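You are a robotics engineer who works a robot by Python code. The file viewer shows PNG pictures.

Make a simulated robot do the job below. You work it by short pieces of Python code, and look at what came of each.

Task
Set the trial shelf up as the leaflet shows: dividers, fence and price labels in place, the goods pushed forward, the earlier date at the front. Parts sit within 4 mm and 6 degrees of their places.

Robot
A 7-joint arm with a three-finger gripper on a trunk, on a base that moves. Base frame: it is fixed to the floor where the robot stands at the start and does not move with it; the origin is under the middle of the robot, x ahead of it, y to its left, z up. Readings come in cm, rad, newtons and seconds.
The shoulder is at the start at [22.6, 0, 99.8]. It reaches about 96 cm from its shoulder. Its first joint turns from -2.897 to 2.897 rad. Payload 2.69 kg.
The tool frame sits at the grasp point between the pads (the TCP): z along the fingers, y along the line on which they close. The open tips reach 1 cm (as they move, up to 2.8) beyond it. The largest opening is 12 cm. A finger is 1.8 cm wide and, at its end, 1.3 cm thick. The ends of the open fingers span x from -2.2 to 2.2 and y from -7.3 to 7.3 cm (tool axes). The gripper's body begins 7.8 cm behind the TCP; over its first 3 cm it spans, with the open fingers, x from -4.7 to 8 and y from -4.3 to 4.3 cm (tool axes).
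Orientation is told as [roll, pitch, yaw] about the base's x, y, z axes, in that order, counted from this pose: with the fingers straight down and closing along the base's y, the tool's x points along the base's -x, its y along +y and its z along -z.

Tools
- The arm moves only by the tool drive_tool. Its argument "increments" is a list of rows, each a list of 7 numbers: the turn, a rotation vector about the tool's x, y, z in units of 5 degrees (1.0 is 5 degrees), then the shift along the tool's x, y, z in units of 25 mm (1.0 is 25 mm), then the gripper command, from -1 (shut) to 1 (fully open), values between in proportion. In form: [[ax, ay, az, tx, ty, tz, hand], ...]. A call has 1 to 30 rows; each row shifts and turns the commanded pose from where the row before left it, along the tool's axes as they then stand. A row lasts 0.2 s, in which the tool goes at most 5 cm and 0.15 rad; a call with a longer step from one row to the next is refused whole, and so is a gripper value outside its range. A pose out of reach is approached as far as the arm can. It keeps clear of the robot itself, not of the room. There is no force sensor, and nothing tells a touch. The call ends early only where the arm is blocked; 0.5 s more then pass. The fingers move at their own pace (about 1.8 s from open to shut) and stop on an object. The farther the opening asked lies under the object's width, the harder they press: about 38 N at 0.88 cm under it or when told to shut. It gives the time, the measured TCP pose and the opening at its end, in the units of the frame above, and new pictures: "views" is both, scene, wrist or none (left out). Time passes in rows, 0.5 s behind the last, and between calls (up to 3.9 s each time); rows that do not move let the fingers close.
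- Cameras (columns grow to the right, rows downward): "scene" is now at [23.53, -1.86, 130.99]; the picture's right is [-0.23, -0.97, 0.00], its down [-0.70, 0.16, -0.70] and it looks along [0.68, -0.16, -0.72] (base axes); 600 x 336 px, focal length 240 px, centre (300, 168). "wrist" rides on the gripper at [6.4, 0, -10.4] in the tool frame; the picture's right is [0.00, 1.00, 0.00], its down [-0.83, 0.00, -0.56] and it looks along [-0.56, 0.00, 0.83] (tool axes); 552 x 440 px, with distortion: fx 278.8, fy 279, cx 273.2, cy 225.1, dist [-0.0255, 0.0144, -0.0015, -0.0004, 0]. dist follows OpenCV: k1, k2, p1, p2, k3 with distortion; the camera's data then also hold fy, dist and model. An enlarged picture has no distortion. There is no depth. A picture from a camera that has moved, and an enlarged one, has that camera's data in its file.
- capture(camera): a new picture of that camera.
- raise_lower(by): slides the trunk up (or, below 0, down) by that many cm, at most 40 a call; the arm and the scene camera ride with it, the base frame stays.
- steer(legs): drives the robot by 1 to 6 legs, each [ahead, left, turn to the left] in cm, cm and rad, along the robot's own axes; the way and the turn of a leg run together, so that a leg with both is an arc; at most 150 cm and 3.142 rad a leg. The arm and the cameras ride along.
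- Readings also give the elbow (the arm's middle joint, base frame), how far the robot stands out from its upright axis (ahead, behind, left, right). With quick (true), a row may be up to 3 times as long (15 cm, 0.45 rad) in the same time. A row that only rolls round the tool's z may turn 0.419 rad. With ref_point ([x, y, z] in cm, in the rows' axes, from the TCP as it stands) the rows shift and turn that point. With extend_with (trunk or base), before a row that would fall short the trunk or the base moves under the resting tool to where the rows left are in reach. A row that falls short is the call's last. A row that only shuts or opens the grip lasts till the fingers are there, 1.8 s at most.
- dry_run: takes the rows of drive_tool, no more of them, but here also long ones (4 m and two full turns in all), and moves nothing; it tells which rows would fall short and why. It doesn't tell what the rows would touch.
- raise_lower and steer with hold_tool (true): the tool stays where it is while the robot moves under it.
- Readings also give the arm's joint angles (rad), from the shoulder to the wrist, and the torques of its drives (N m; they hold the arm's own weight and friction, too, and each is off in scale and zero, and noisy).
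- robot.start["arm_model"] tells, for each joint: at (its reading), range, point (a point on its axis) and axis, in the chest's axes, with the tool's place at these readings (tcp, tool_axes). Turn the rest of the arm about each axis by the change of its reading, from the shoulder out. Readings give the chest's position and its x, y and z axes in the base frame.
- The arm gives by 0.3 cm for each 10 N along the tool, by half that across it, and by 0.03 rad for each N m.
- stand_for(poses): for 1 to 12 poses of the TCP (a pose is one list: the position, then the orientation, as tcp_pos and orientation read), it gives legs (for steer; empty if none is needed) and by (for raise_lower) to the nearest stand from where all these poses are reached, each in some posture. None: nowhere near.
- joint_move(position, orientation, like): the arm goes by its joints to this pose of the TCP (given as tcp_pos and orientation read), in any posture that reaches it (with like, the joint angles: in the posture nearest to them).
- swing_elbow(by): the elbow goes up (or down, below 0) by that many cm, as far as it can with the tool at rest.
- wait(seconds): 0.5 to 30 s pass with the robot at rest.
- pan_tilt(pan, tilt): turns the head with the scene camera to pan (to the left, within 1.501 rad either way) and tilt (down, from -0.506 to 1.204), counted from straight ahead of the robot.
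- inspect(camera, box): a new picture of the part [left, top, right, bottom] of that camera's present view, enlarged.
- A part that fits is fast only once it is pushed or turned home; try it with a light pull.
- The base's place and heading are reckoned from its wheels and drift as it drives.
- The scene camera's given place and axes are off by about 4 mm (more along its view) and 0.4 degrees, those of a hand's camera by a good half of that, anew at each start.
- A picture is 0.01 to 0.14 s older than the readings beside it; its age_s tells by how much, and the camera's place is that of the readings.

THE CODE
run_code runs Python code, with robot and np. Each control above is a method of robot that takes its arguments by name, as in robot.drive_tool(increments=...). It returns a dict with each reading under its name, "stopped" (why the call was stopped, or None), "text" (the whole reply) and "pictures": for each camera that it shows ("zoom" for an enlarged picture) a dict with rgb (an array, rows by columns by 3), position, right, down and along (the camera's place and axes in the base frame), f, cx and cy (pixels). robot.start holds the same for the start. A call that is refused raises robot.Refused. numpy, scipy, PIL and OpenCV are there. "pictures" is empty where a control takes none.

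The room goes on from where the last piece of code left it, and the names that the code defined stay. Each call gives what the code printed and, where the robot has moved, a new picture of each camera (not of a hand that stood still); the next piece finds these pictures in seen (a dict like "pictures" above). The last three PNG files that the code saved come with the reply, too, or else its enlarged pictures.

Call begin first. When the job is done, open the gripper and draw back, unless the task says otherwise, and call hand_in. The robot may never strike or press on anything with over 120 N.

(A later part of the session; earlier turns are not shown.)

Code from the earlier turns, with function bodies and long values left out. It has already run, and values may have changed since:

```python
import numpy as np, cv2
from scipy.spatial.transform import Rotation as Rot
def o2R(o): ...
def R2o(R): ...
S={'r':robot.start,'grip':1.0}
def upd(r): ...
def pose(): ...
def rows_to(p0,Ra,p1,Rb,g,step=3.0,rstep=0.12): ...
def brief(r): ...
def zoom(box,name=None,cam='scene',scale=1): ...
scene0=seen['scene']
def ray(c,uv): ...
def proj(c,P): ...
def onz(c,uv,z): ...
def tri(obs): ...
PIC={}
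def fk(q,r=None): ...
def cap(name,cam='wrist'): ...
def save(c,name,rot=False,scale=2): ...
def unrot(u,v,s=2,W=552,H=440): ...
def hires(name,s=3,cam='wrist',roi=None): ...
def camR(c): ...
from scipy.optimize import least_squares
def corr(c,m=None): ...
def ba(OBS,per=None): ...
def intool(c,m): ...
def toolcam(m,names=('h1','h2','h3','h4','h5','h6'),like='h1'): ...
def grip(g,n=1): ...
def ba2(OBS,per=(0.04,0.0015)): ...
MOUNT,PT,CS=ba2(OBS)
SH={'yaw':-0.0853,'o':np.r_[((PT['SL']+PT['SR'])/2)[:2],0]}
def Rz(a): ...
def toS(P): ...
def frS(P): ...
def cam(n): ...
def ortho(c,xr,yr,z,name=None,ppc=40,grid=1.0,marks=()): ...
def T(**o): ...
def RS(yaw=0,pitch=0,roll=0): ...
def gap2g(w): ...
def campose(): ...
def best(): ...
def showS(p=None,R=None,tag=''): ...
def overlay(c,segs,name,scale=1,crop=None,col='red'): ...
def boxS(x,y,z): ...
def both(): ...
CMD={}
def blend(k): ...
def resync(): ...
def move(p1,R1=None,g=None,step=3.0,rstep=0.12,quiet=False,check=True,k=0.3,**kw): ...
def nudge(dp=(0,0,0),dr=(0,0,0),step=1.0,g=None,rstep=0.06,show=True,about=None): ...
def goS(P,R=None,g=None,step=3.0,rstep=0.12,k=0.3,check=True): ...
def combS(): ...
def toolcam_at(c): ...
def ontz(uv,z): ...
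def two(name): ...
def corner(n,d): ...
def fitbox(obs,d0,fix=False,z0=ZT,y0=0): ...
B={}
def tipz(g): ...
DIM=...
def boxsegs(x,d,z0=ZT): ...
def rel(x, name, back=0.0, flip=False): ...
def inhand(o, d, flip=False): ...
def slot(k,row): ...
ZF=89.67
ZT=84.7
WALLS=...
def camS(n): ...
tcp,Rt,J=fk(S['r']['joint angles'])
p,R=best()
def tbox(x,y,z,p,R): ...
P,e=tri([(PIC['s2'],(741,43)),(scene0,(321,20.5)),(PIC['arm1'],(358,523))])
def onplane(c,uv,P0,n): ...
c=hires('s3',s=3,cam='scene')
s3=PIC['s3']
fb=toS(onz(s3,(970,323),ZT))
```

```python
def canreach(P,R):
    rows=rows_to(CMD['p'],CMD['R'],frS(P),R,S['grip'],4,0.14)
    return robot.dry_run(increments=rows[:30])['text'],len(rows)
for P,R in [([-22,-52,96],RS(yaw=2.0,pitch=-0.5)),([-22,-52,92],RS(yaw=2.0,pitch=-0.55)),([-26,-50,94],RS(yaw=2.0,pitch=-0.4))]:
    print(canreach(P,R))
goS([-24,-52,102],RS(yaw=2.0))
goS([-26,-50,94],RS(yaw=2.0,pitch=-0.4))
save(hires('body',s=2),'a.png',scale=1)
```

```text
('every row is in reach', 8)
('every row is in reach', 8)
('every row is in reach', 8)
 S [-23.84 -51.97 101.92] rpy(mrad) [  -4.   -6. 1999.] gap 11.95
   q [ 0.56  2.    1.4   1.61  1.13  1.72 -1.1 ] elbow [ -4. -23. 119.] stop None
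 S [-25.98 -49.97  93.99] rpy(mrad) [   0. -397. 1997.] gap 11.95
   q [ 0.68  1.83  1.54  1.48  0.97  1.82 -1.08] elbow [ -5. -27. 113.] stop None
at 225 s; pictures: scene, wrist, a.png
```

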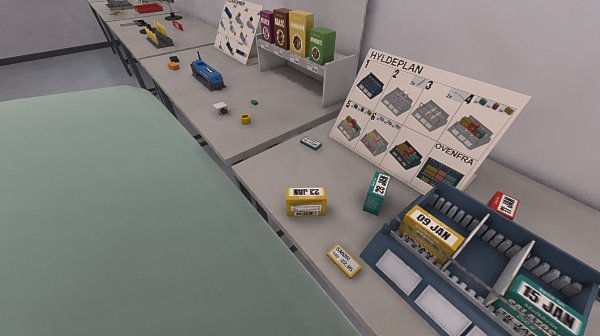

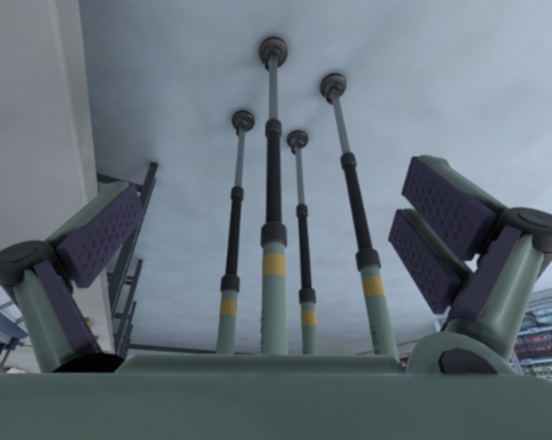

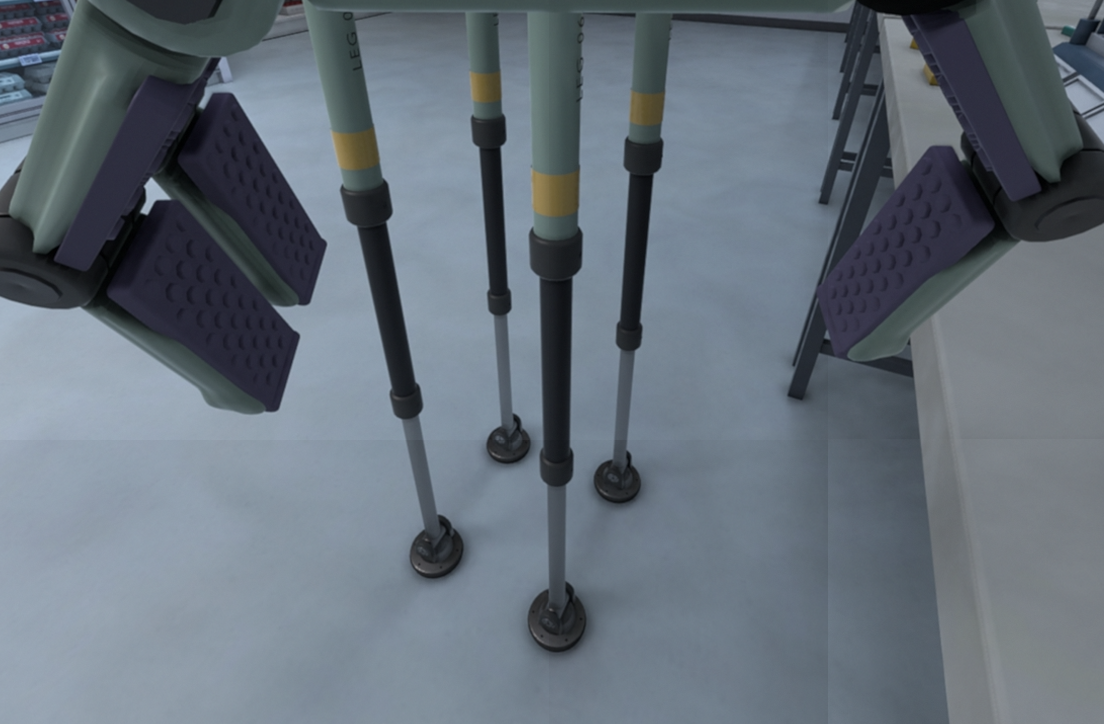

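```python
goS([-24,-50,104],RS(yaw=1.8))
goS([-2,-25,110],RS(yaw=np.pi/2),g=gap2g(6))
r=upd(robot.pan_tilt(pan=0,tilt=0.8))
def steer(legs):
    p0,R0_=best()
    r=upd(robot.steer(legs=legs)); print('stop',r['stopped'],'base',toS(np.r_[r['robot x, y, heading'][:2],0]).round(1),'hd',round(r['robot x, y, heading'][2]-SH['yaw'],3))
    resync(); showS(); return r
r=steer([[0,44,0]])
r=steer([[14,0,0]])
```

```text
S [-24.04 -49.97 104.04] rpy(mrad) [   4.   -2. 1798.] gap 11.95
   q [ 0.52  2.    1.32  1.65  1.12  1.76 -0.94] elbow [ -3. -21. 119.] stop None
 S [ -2.09 -24.9  109.91] rpy(mrad) [  -4.    1. 1569.] gap 6.02
   q [-0.38  1.92  0.96  1.94  0.99  1.96 -0.22] elbow [  2.   7. 118.] stop None
stop None base [-51.5  40.7   0. ] hd 0.001
 S [ -1.43  18.26 109.94] rpy(mrad) [  -6.    0. 1573.] gap 6.02
stop stopped in leg 1: the robot was blocked (the scanner: something stands in the base's way); the commanded pose is now the measured one base [-40.   41.4   0. ] hd -0.001
 S [ 10.43  18.34 109.96] rpy(mrad) [  -5.   -2. 1574.] gap 6.02
at 241 s; pictures: scene, wrist
```

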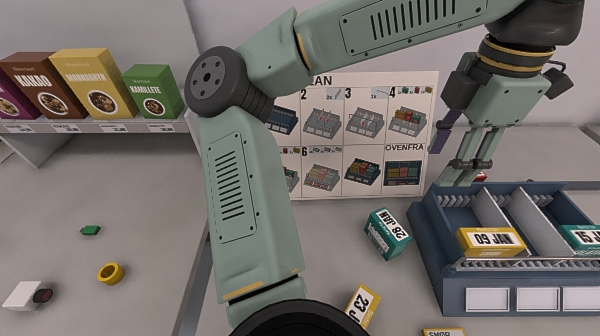

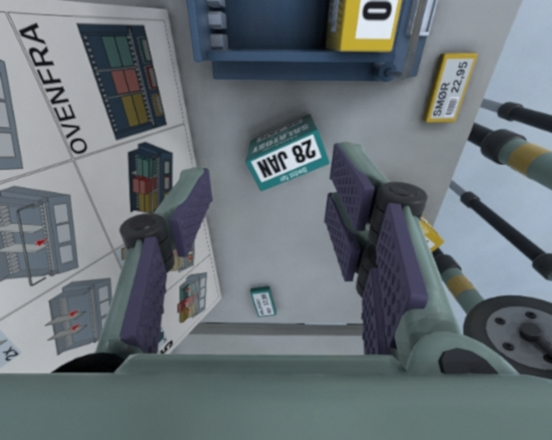

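```python
SH0=dict(SH)
REF={n:toS(PT[n]) for n in PT}
REF['baseBL']=np.array([15.96,15.9,89.67])
goS([6,10,110],RS(yaw=np.pi/2),g=1)
c=hires('r1'); overlay(cam('r1'),WALLS+boxsegs(B['g28'],DIM['g'],ZT)+boxsegs(B['ly'],DIM['l'],ZT)+boxsegs(slot('y',0),DIM['y'],ZF),'a.png')
```

```text
S [  5.86   9.95 110.03] rpy(mrad) [  -4.    1. 1574.] gap 12.0
   q [-0.15  2.02  1.07  1.85  0.97  1.87 -0.34] elbow [ 15.  43. 121.] stop None
at 242 s; pictures: scene, wrist, a.png
```

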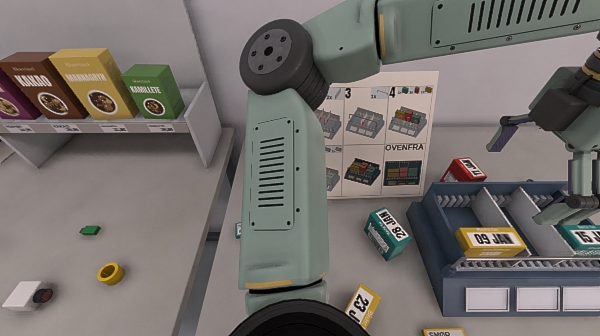

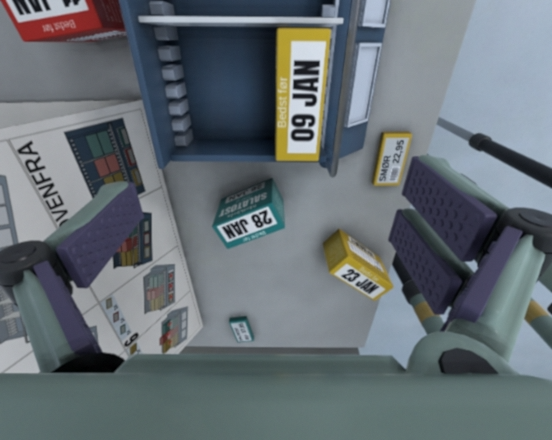

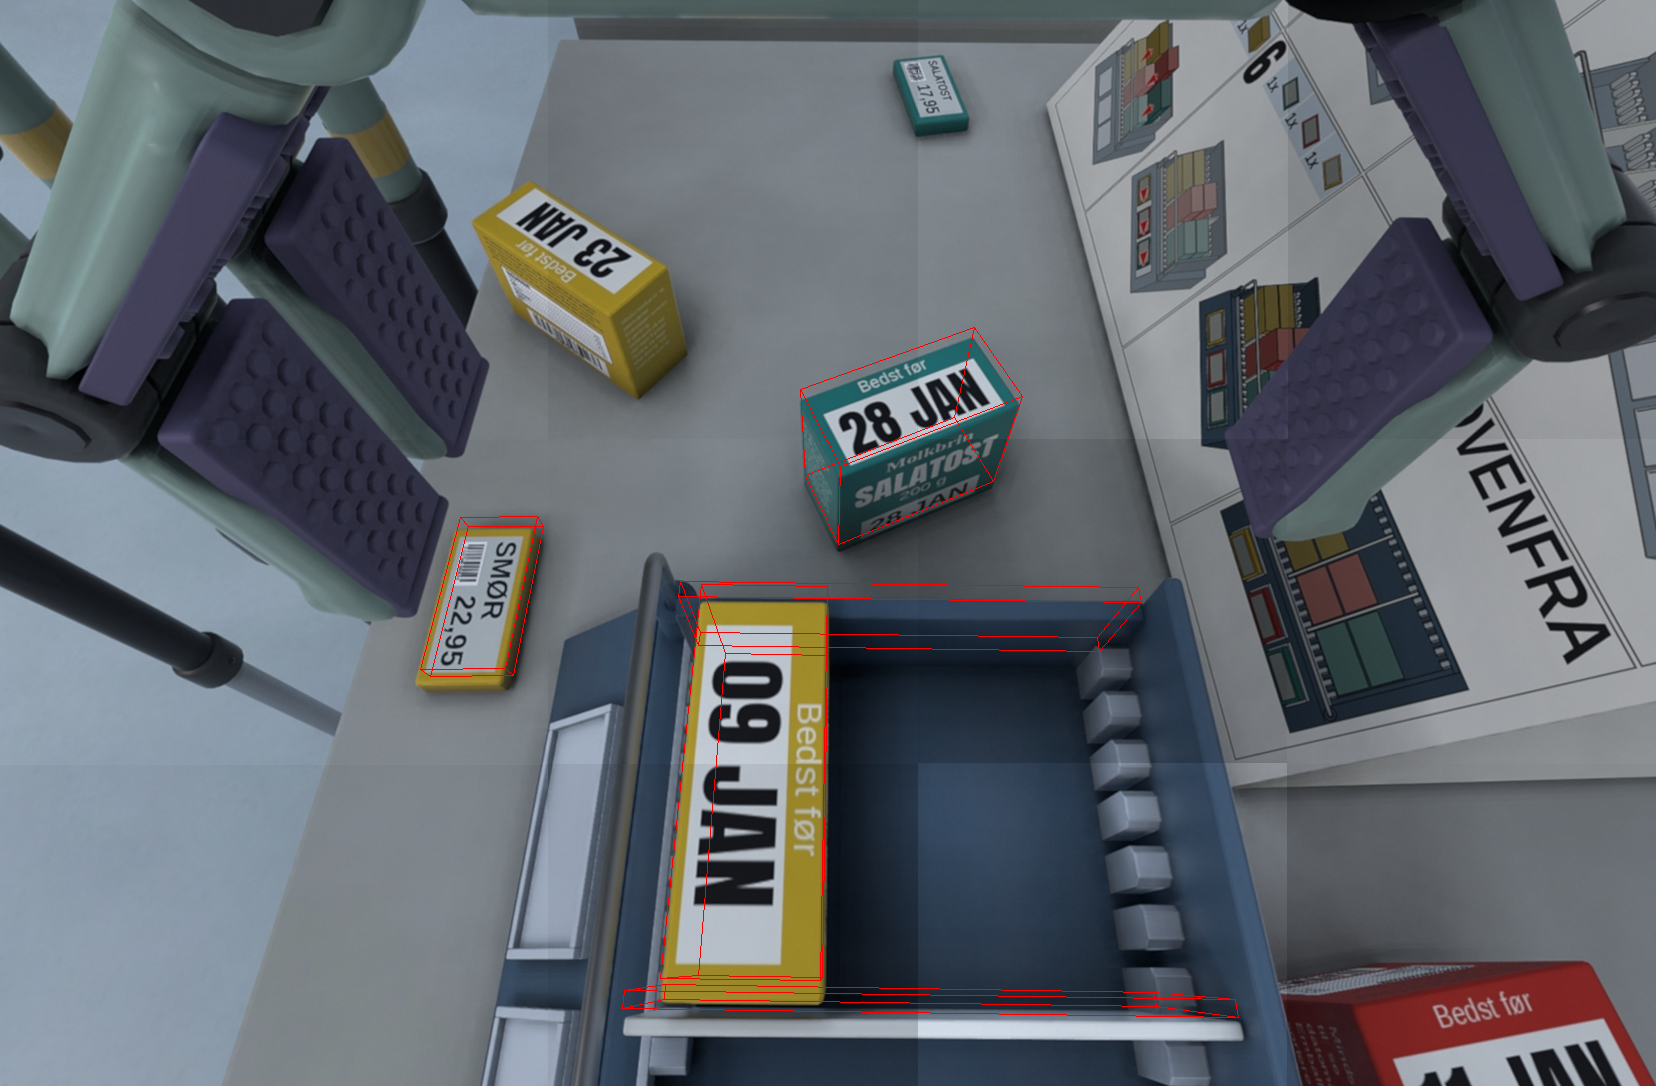

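```python
def bpt(b,k,n,z0=None): return Rz(b[2])@corner(n,DIM[k])+[b[0],b[1],ZT if z0 is None else z0]
def reloc(obs,dz=False):
    o0=SH['o'].copy();y0=SH['yaw']
    def res(x):
        r=[]
        for name,L in obs.items():
            c=cam(name)
            for P,uv in L: r+=list(proj(c,Rz(y0+x[2])@np.array(P,float)+o0+[x[0],x[1],x[3]])[0]-uv)
        return np.r_[r,x[3]/(0.1 if dz else 0.001)]
    s=least_squares(res,np.zeros(4),loss='soft_l1',f_scale=2);print('reloc',s.x,'res',s.fun.round(0))
    SH['o']=o0+[s.x[0],s.x[1],s.x[3]];SH['yaw']=y0+s.x[2]
reloc({'r1':[(REF['A'],(565,640)),(REF['1BL'],(548,719)),(REF['1BR'],(505,958)),(REF['2BL'],(494,1007)),((0.7,3,95.75),(624,1026)),((15.4,3,95.75),(1243,1030))]
 +[(bpt(B['g28'],'g',n),uv) for n,uv in dict(FL=(840,470),FR=(1022,405),BR=(976,335),BL=(801,398)).items()]
 +[(bpt(B['y23'],'y',n),uv) for n,uv in dict(FL=(668,265),FR=(528,181),BR=(472,220),BL=(613,315)).items()]})
for P,R in [([22,25,118],RS(yaw=np.pi/2,roll=0.25)),([22,25,116],RS(yaw=np.pi/2)),([22,25,118],RS(yaw=np.pi/2,roll=-0.25))]:
    print(canreach(P,R), R[:,2])
```

```text
reloc [ 0.021 -0.51   0.005  0.   ] res [-0. -2.  2.  3.  2. -3.  4. -3. -2. -1.  1.  1. -0.  8.  0.  0. -2.  0. -2.  1.  2.  2.  1. -2. -3.  1. -2.  2.  0.]
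('would fall short: row 6 (row 6: joint 2, 6 at its end (1 is at the shoulder); short by 3.0 cm and 0.035 rad; no clear posture reaches the last pose from here; it does with the base 10.0 cm ahead and 0.0 to the left; it does with the tool turned by [-0.017, -0.262, 0.0] rad about the base axes; with extend_with the robot looks for a place from which the rows are in reach)', 6) [-0.247  0.02  -0.969]
('every row is in reach', 6) [ 0.  0. -1.]
('every row is in reach', 6) [ 0.247 -0.02  -0.969]
at 242 s; pictures: scene, wrist
```

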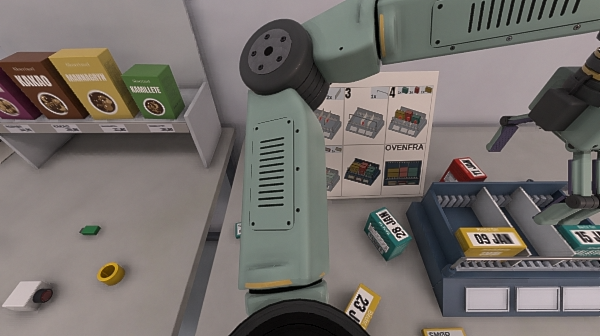

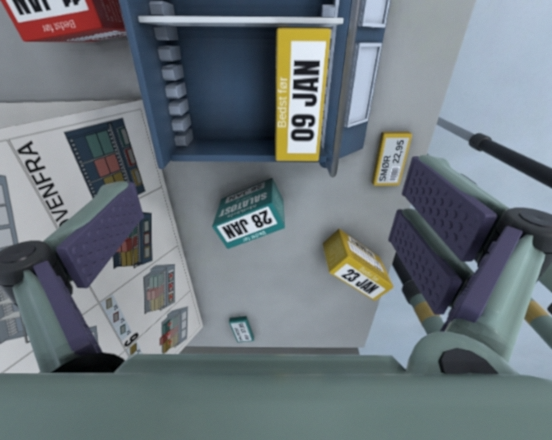

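```python
def RT(yaw=0,fx=0,fy=0):
    # yaw, then lean so that the fingers point toward +x (fx) and +y (fy), in rad
    return Rz(SH['yaw'])@Rot.from_rotvec([fy,-fx,0]).as_matrix()@o2R([0,0,yaw])
goS([22,25,118],RT(np.pi/2,0.25),g=gap2g(6))
goS([43,27,118],RT(np.pi/2,0.15),step=2)
save(hires('b1'),'a.png',scale=1)
```

```text
S [ 22.02  24.98 117.95] rpy(mrad) [-242.    4. 1569.] gap 6.02
   q [-0.56  2.05  0.93  1.7   1.2   2.01  0.22] elbow [ 11.  56. 123.] stop None
 S [ 43.02  27.05 117.99] rpy(mrad) [-142.   -3. 1566.] gap 6.02
   q [-0.18  2.08  1.29  0.74  1.5   2.01  0.93] elbow [ 14.  44. 122.] stop None
at 247 s; pictures: scene, wrist, a.png
```

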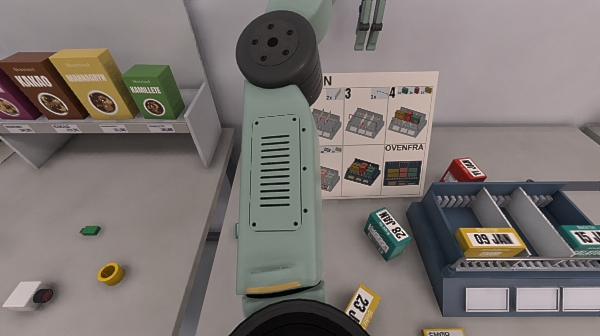

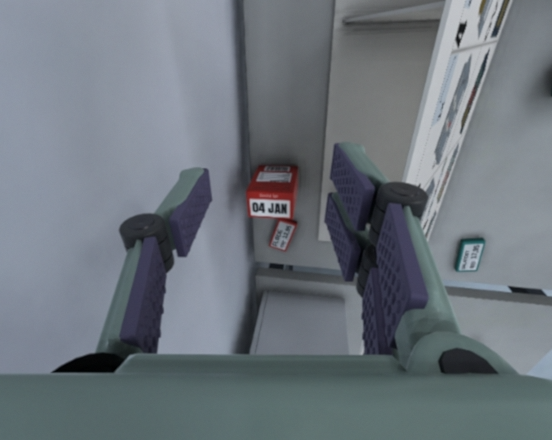

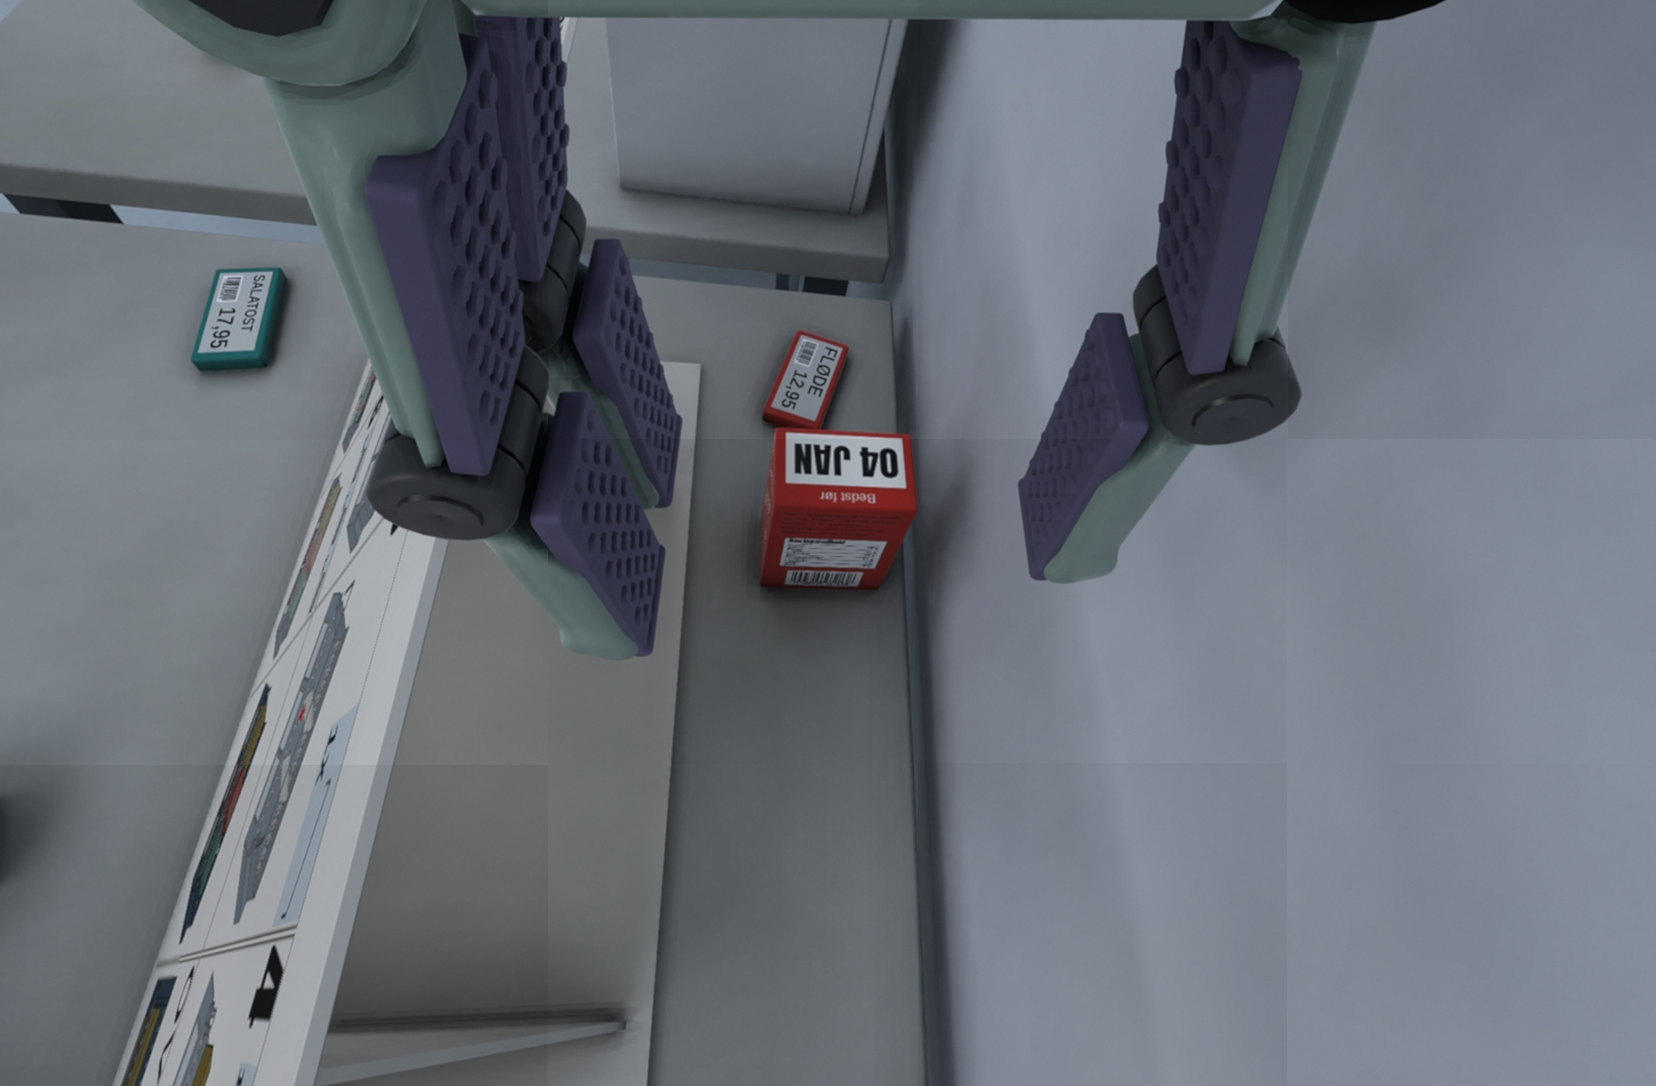

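```python
c=cam('b1')
B['r04']=fitbox({'b1':dict(FR=(775,428),FL=(910,435),BL=(916,510),BR=(775,505),BRb=(760,586),BLb=(880,589))},DIM['r'],fix=True,z0=ZT)
B['lr']=fitbox({'b1':dict(FL=(799,331),BL=(850,344),BR=(823,428),FR=(764,416))},DIM['l'],fix=True,z0=ZT)
fitbox({'b1':dict(FL=(216,269),BL=(281,267),BR=(262,358),FR=(192,360))},DIM['l'],fix=True,z0=ZT)
print('table back',[toS(onz(c,uv,ZT)).round(1) for uv in ((891,303),(905,600),(925,1080))])
print('wall floor',[toS(onz(c,uv,z)).round(1) for uv in ((919,640),(936,1000)) for z in (0,10)])
print('foot',[toS(onz(c,uv,85)).round(1) for uv in ((700,364),(650,1080))])
print('panel',[toS(onz(c,uv,ZT)).round(1) for uv in ((620,188),(863,213))])
print('leaf top',[toS(onz(c,uv,111.6)).round(1) for uv in ((447,542),(315,1080),(428,542),(283,1080))])
goS([44,44,117],RT(np.pi/2,0.1),step=2)
save(hires('b2'),'a.png',scale=1)
```

```text
fit [46.605 40.276 -1.537] rms 1.3
fit [45.737 51.569 -0.251] rms 1.7
fit [11.88  52.81   0.192] rms 0.6
table back [array([51.4, 59.4, 84.7]), array([51.4, 37.8, 84.7]), array([51.4, 16.9, 84.7])]
wall floor [array([73.3, 64.3, -0. ]), array([70.8, 60.9, 10. ]), array([72.9, 17.4, -0. ]), array([70.5, 17.7, 10. ])]
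foot [array([38.8, 52.5, 85. ]), array([40.1, 17.1, 85. ])]
panel [array([31.7, 67.8, 84.7]), array([49.6, 68. , 84.7])]
leaf top [array([ 35.7,  27.9, 111.6]), array([ 36. ,  19.4, 111.6]), array([ 35.4,  27.9, 111.6]), array([ 35.6,  19.4, 111.6])]
 S [ 43.95  43.96 116.97] rpy(mrad) [-107.   -2. 1571.] gap 6.02
   q [-0.49  2.07  1.29  0.78  1.44  2.01  1.18] elbow [ 12.  53. 121.] stop None
at 249 s; pictures: scene, wrist, a.png
```

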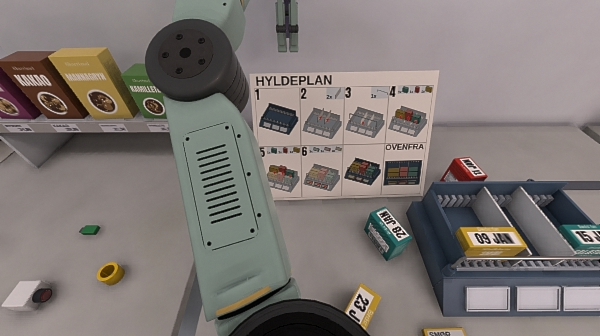

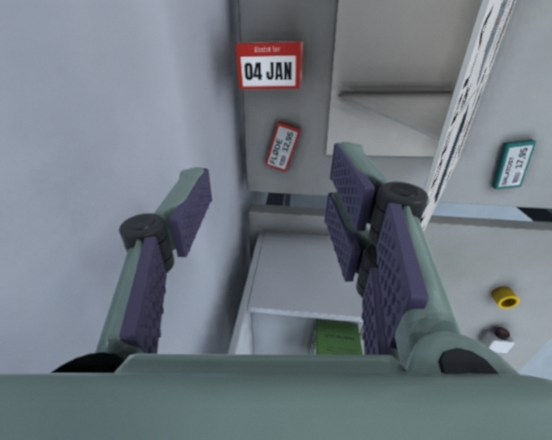

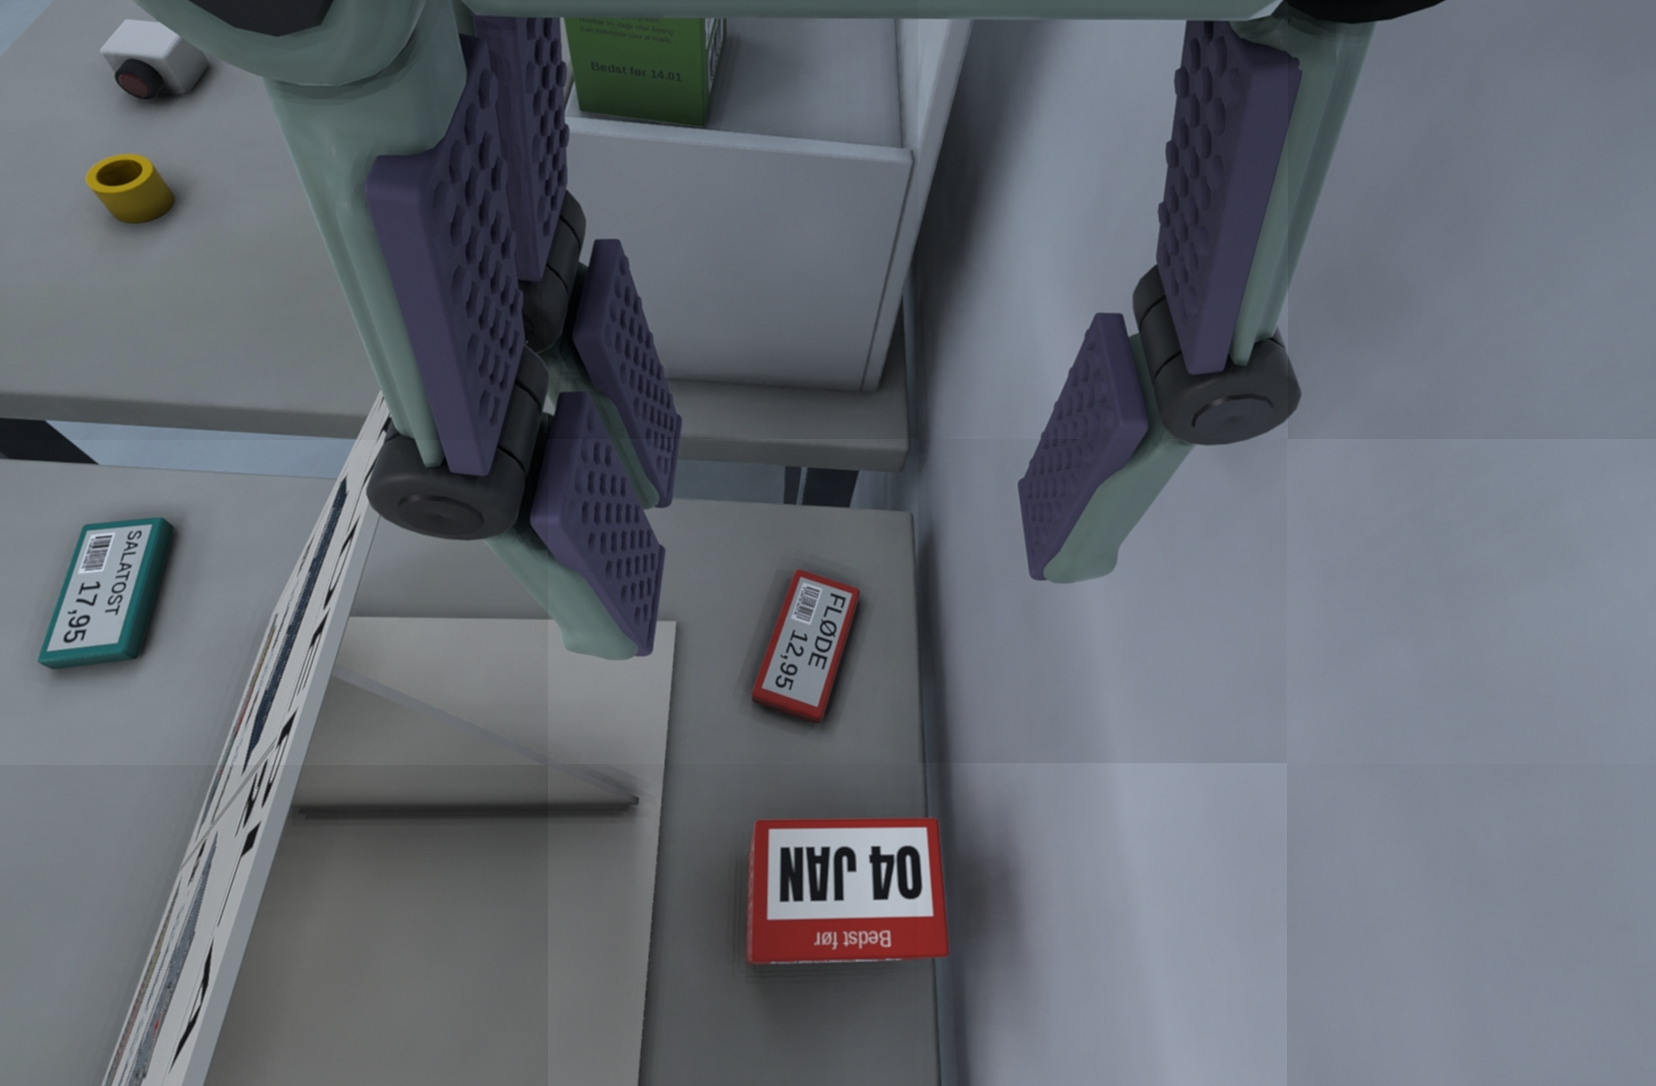

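```python
c=cam('b2')
B['r04']=fitbox({'b1':dict(FR=(775,428),FL=(910,435),BL=(916,510),BR=(775,505),BRb=(760,586),BLb=(880,589)),'b2':dict(FR=(756,821),FL=(938,818),BL=(949,956),BR=(751,962))},DIM['r'],z0=ZT)
B['lr']=fitbox({'b1':dict(FL=(799,331),BL=(850,344),BR=(823,428),FR=(764,416)),'b2':dict(FL=(797,570),BL=(860,588),BR=(822,715),FR=(751,696))},DIM['l'],fix=True,z0=ZT)
print('leaf top',[toS(onz(c,uv,111.6)).round(1) for uv in ((378,520),(197,1080))])
print('panel top',[onplane(c,uv,[0,68,0],[0,1,0]).round(1) for uv in ((570,125),(910,155),(968,20))])
print('green box',[toS(onz(c,uv,100.5)).round(1) for uv in ((580,112),(707,123))])
PIC['wallz']=zoom([215,170,290,240],'b.png',cam='wrist',scale=2)
def segdist(P,a,b):
    t=np.clip((P-a)@(b-a)/((b-a)@(b-a)),0,1);return np.linalg.norm(P-(a+t[...,None]*(b-a)),axis=-1)
LEAF=np.array([[19.9+(36.1-19.9)*s,y,85.2+26.5*s] for s in np.linspace(0,1,40) for y in np.linspace(10.4,53.0,60)])
def clear(q=None):
    tcp,Rt,J=fk(q if q is not None else S['r']['joint angles']);J=toS(J);t=toS(tcp)
    Rt=Rz(SH['yaw']).T@Rt
    L=(LEAF-t)@Rt
    dbox=lambda lo,hi:np.linalg.norm(np.maximum(0,np.maximum(np.array(lo)-L,L-np.array(hi))),axis=1).min()
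    return dict(forearm=min(segdist(LEAF,J[4],J[5]).min(),segdist(LEAF,J[3],J[4]).min()).round(1),wrist=segdist(LEAF,J[5],t-Rt[:,2]*10).min().round(1),body=dbox([-4.7,-4.3,-15],[3.2,4.3,-7.8]).round(1),cam=dbox([3,-2,-14],[8.2,2,-9]).round(1))
b=B['r04']
goS([46.2,40.3,116],RT(0.03,0.1),step=2)
print(clear())
goS([46.4,40.3,108],RT(0.03,0.0),step=1.5)
print(clear())
save(hires('b3'),'a.png',scale=1)
```

```text
fit [46.633 40.122 -1.538  4.094  6.531  9.9  ] rms 1.4
fit [45.724 51.578 -0.268] rms 1.7
leaf top [array([ 35.4,  44.9, 111.6]), array([ 35.5,  36.4, 111.6])]
panel top [array([ 33.6,  68. , 102.8]), array([ 48.5,  68. , 102.9]), array([ 49.5,  68. , 109.5])]
green box [array([ 33. ,  71.9, 100.5]), array([ 39. ,  72. , 100.5])]
 S [ 46.15  40.26 116.01] rpy(mrad) [  -3. -103.   31.] gap 6.02
   q [-0.33  2.05  1.33  0.62  1.5   2.    2.75] elbow [ 14.  49. 121.] stop None
{'forearm': np.float64(19.4), 'wrist': np.float64(16.8), 'body': np.float64(13.1), 'cam': np.float64(12.4)}
 S [ 46.46  40.25 107.95] rpy(mrad) [-1. -2. 31.] gap 6.02
   q [-0.39  1.93  1.35  0.76  1.47  1.98  2.67] elbow [ 15.  51. 117.] stop None
{'forearm': np.float64(13.4), 'wrist': np.float64(12.1), 'body': np.float64(8.1), 'cam': np.float64(5.6)}
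at 254 s; pictures: scene, wrist, b.png, a.png
```

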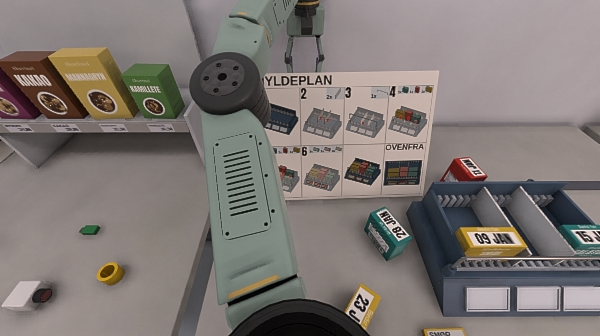

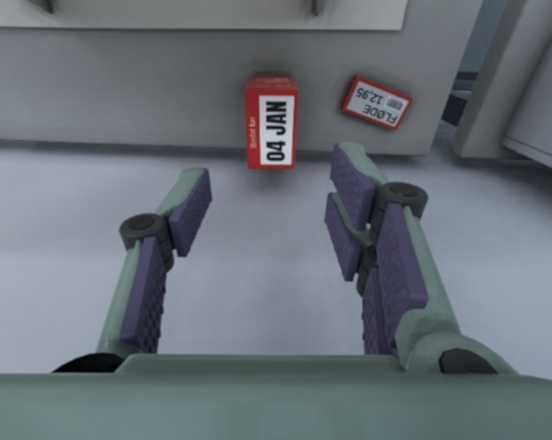

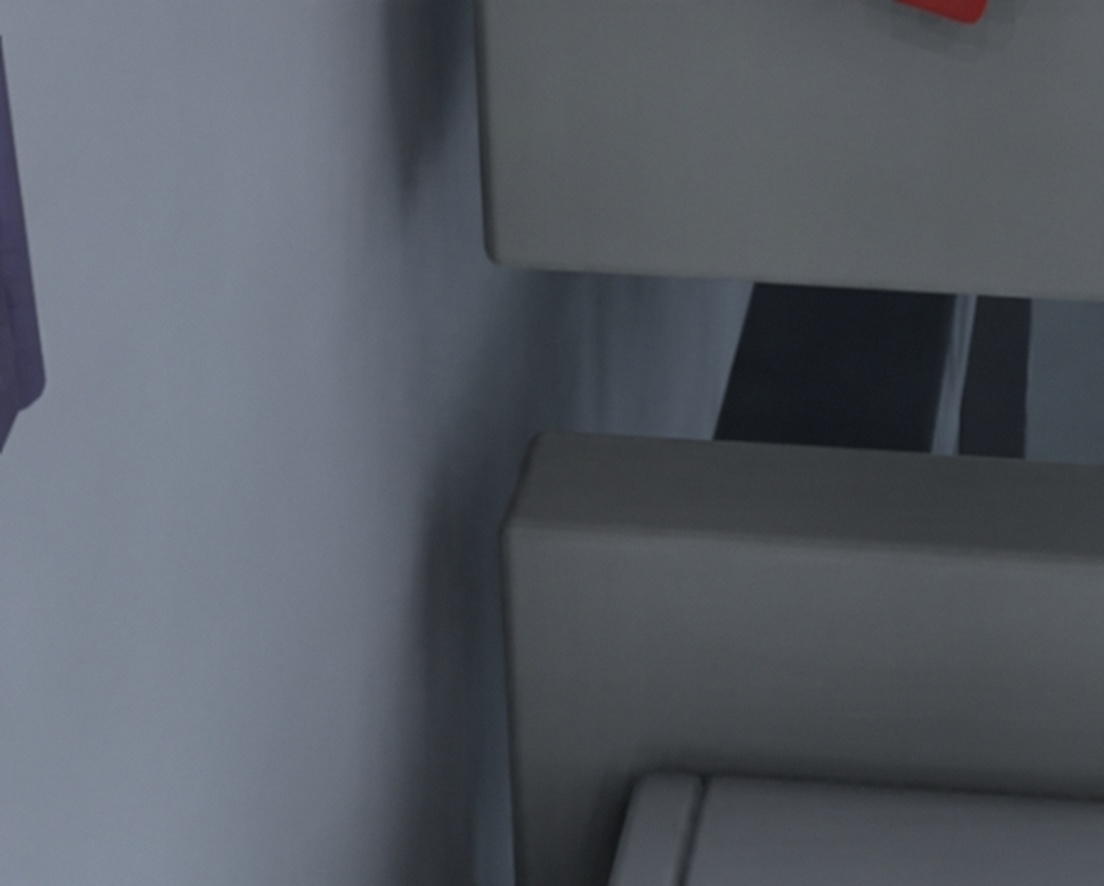

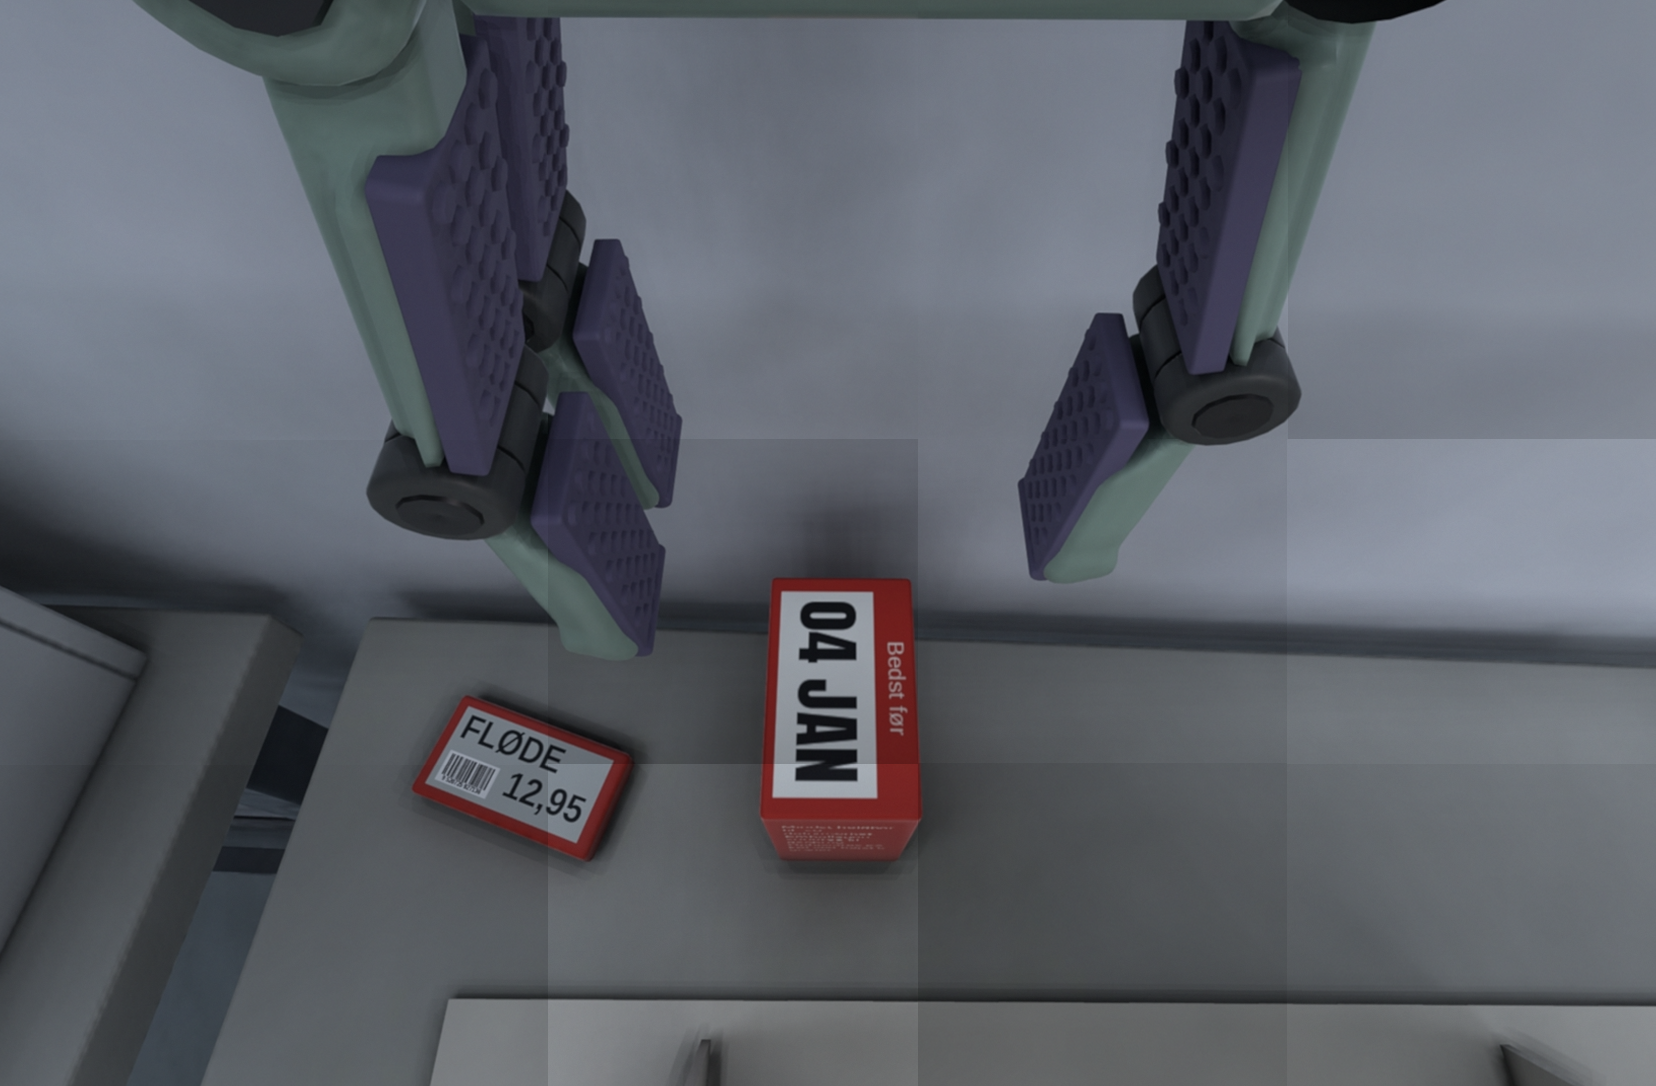

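```python
c=cam('b3')
print('skirting',toS(onz(c,(245,873),0)),[toS(onz(c,(250,848),z)) for z in (8,10)])
x=fitbox({'b3':dict(FL=(773,578),BL=(910,579),BR=(921,819),FR=(761,817),FRb=(781,858),BRb=(899,859))},DIM['r'],z0=ZT)
DIM['r']=np.array([4.12,6.52,9.85])
print(rel(x,'b3'))
goS([46.3,40.2,103],RT(0.03,0.0),step=1.2); print(clear())
r=upd(robot.swing_elbow(by=5)); print(r['stopped'],toS(r['elbow']),r['joint angles']); showS(); print(clear())
```

```text
skirting [ 47.15  113.617  -0.   ] [array([ 49.239, 109.18 ,   8.   ]), array([ 49.076, 107.931,  10.   ])]
fit [46.799 40.344 -1.538  4.169  6.6    9.588] rms 0.4
(array([ 0.325, -0.   ]), np.float64(-1.5690096128637467), np.float64(108.01279935894496))
 S [ 46.4   40.18 102.98] rpy(mrad) [-1. -3. 31.] gap 6.02
   q [-0.46  1.85  1.35  0.92  1.47  1.91  2.6 ] elbow [ 15.  54. 114.] stop None
{'forearm': np.float64(9.8), 'wrist': np.float64(10.4), 'body': np.float64(7.0), 'cam': np.float64(2.1)}
None [ 13.478  53.19  118.58 ] [-0.471, 2.016, 1.681, 0.923, 1.15, 1.751, 2.641]
 S [ 46.41  40.21 103.01] rpy(mrad) [-0. -3. 31.] gap 6.02
{'forearm': np.float64(12.5), 'wrist': np.float64(10.4), 'body': np.float64(7.0), 'cam': np.float64(2.1)}
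at 256 s; pictures: scene, wrist
```

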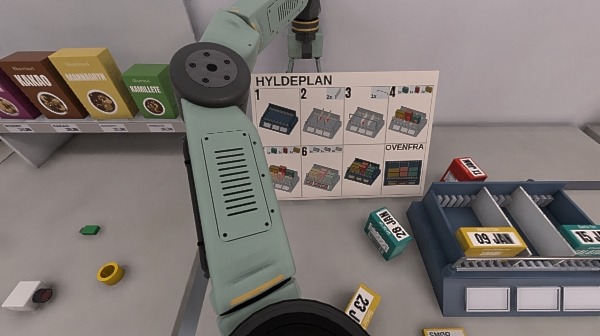

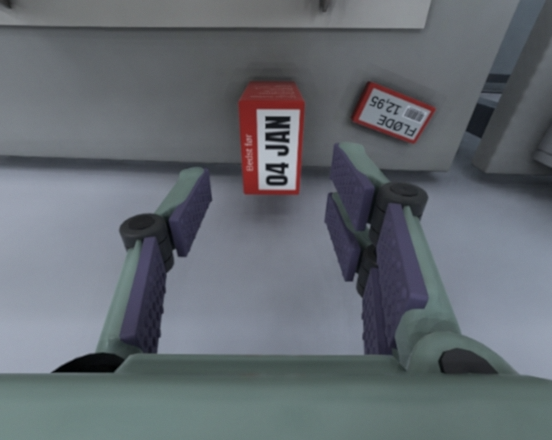

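```python
DIM['r']=np.array([4.15,6.55,9.75])
nudge((0.05,0.03,-3),step=0.7); print(clear())
nudge((0,0,-2.2),step=0.7); print(clear())
if clear()['forearm']>7.4:
    nudge((0,0,-2.1),step=0.5); print(clear())
save(hires('b4'),'a.png',scale=1)
```

```text
S [46.38 40.22 99.95] rpy(mrad) [-1. -3. 31.] gap 6.02
     cmd [ 46.38  40.22 100.  ] tq [0.01, 33.14, -7.09, -3.54, -0.04, -0.05, -0.04]
{'forearm': np.float64(10.2), 'wrist': np.float64(10.3), 'body': np.float64(7.0), 'cam': np.float64(2.0)}
 S [46.35 40.31 97.86] rpy(mrad) [-1. -2. 30.] gap 6.02
     cmd [46.38 40.22 97.8 ] tq [-0.55, 33.68, -7.58, -2.97, -0.06, 0.02, -0.06]
{'forearm': np.float64(8.6), 'wrist': np.float64(10.3), 'body': np.float64(6.9), 'cam': np.float64(2.0)}
 S [46.52 40.16 95.72] rpy(mrad) [-2. -2. 30.] gap 6.02
     cmd [46.38 40.22 95.7 ] tq [-0.44, 33.44, -7.54, -3.22, -0.04, 0.04, -0.01]
{'forearm': np.float64(6.7), 'wrist': np.float64(10.3), 'body': np.float64(7.0), 'cam': np.float64(2.8)}
at 260 s; pictures: scene, wrist, a.png
```

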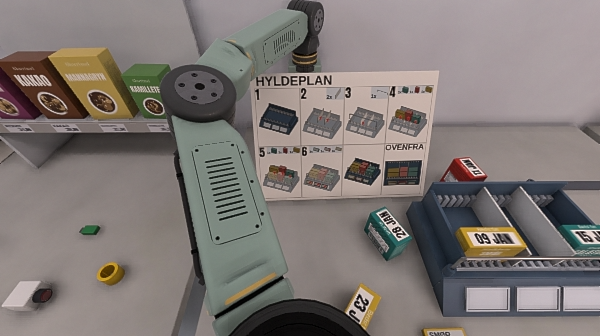

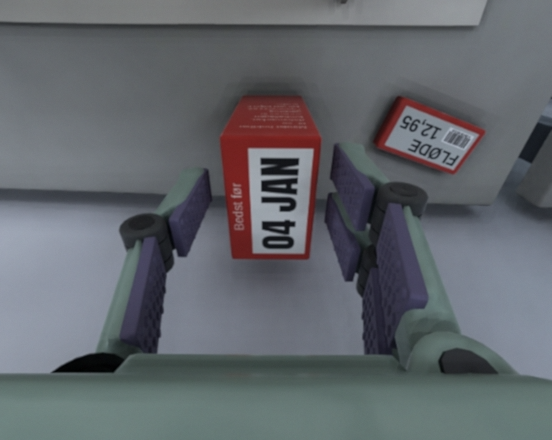

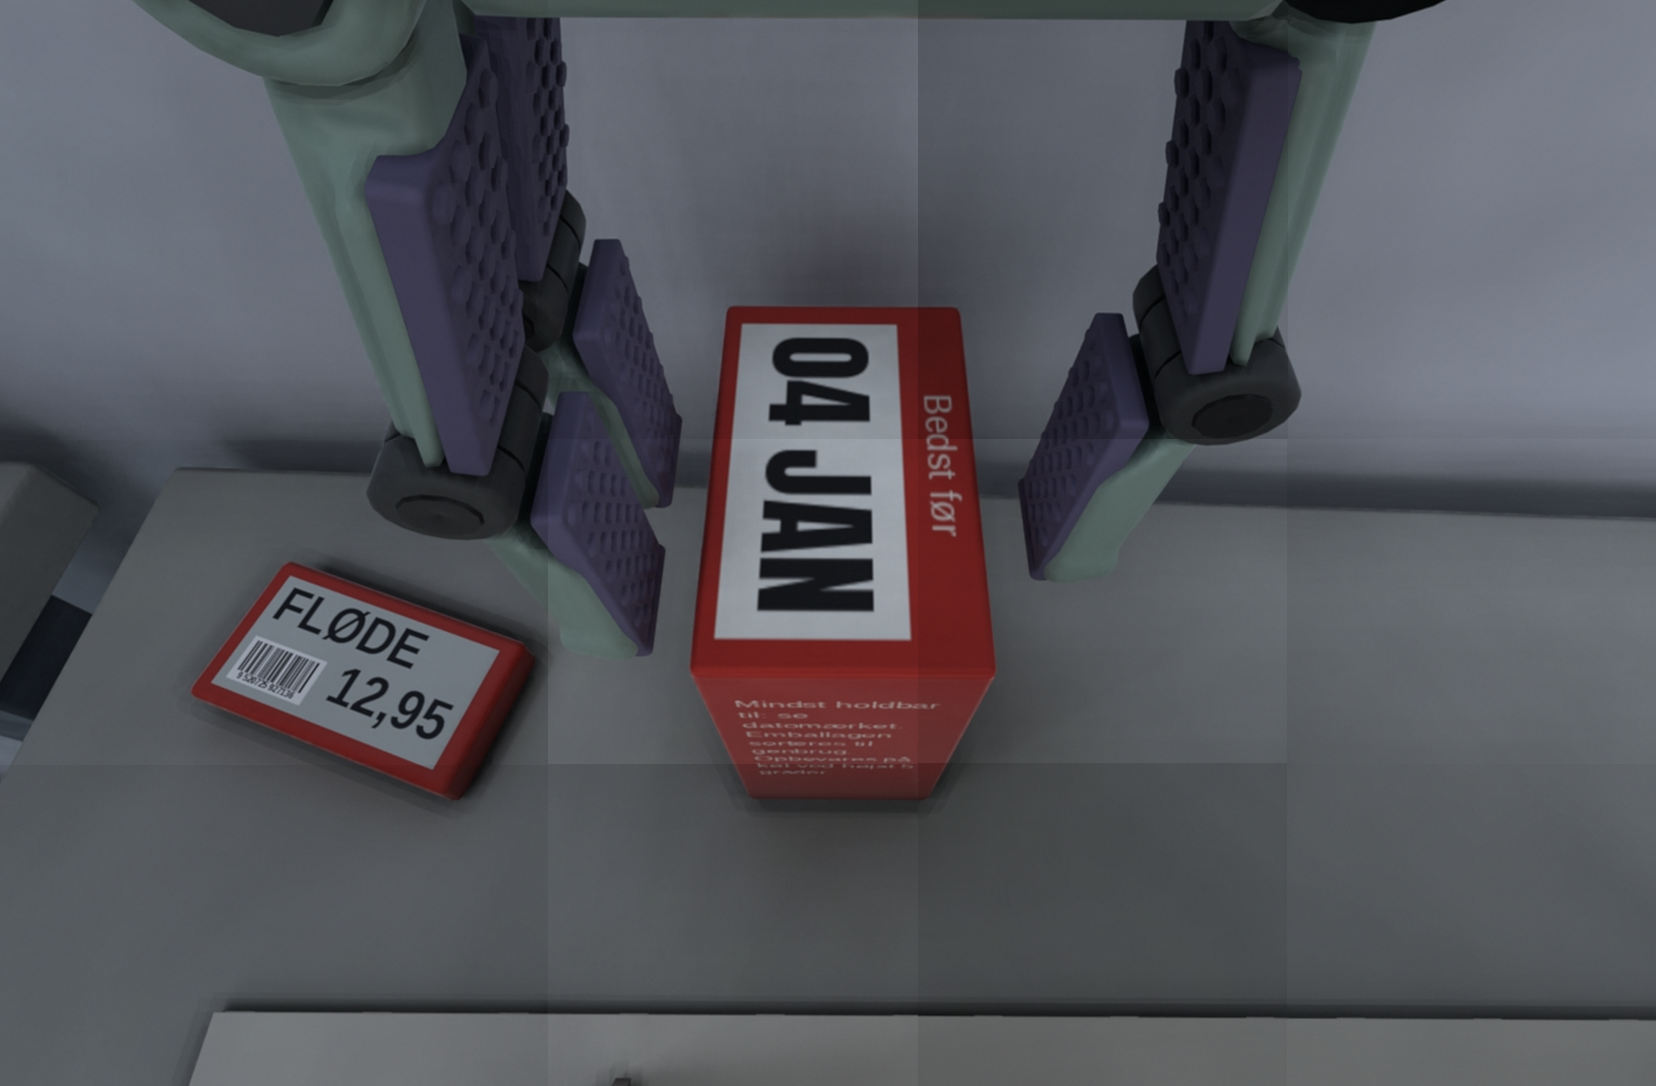

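```python
B['lr']=fitbox({'b4':dict(FL=(190,692),BL=(290,562),BR=(524,644),FR=(447,790),FRb=(461,800),BRb=(534,655))},DIM['l'],fix=True,z0=ZT)
nudge((0,0.05,0))
grip(gap2g(4.15-0.8)); grip(S['grip']); showS()
nudge((0,0,2),step=0.5)
save(hires('b5'),'a.png',scale=1)
nudge((0,0,8),step=1); print(clear())
goS([44.5,41,111],RT(0.03,0.03),step=1.2)
goS([43.5,45,116.5],RT(0.3,0.1),step=1.2)
goS([43.5,59,116.5],RT(0.5,0.1),step=1.5)
```

```text
fit [45.872 51.846 -0.278] rms 1.4
 S [46.35 40.27 95.68] rpy(mrad) [-2. -3. 30.] gap 6.02
     cmd [46.38 40.27 95.7 ] tq [-0.1, 32.87, -7.46, -3.02, -0.11, 0.07, 0.09]
t 261.5 tcp [110.59, 14.63, 95.79] o [-0.002, -0.002, -0.051] gap 4.2 stop None elbow [79.25, 32.68, 115.86] q [-0.534, 1.93, 1.702, 1.077, 1.194, 1.628, 2.576]
t 261.8 tcp [110.59, 14.63, 95.79] o [-0.004, -0.002, -0.051] gap 4.2 stop None elbow [79.25, 32.68, 115.86] q [-0.534, 1.93, 1.702, 1.077, 1.194, 1.628, 2.576]
 S [46.35 40.26 95.68] rpy(mrad) [-2. -3. 30.] gap 4.2
 S [46.29 40.34 97.73] rpy(mrad) [-2. -2. 30.] gap 4.2
     cmd [46.38 40.27 97.7 ] tq [-0.18, 35.07, -8.21, -3.25, -0.13, 0.04, -0.08]
 S [ 46.37  40.36 105.64] rpy(mrad) [-3. -2. 30.] gap 4.2
     cmd [ 46.38  40.27 105.7 ] tq [-0.8, 36.11, -6.84, -3.6, 0.04, -0.02, -0.03]
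{'forearm': np.float64(14.2), 'wrist': np.float64(11.1), 'body': np.float64(7.2), 'cam': np.float64(3.6)}
 S [ 44.5   41.04 110.91] rpy(mrad) [ -1. -25.  31.] gap 4.2
   q [-0.48  2.11  1.61  0.86  1.14  1.87  2.67] elbow [ 12.  53. 122.] stop None
 S [ 43.48  45.08 116.43] rpy(mrad) [-33. -96. 301.] gap 4.2
   q [-0.56  2.16  1.51  0.83  1.19  1.9   2.47] elbow [ 10.  54. 123.] stop None
 S [ 43.54  59.17 116.52] rpy(mrad) [-48. -88. 506.] gap 4.2
   q [-0.64  2.13  1.55  0.6   1.25  1.94  2.6 ] elbow [ 10.  57. 123.] stop None
at 270 s; pictures: scene, wrist, a.png
```

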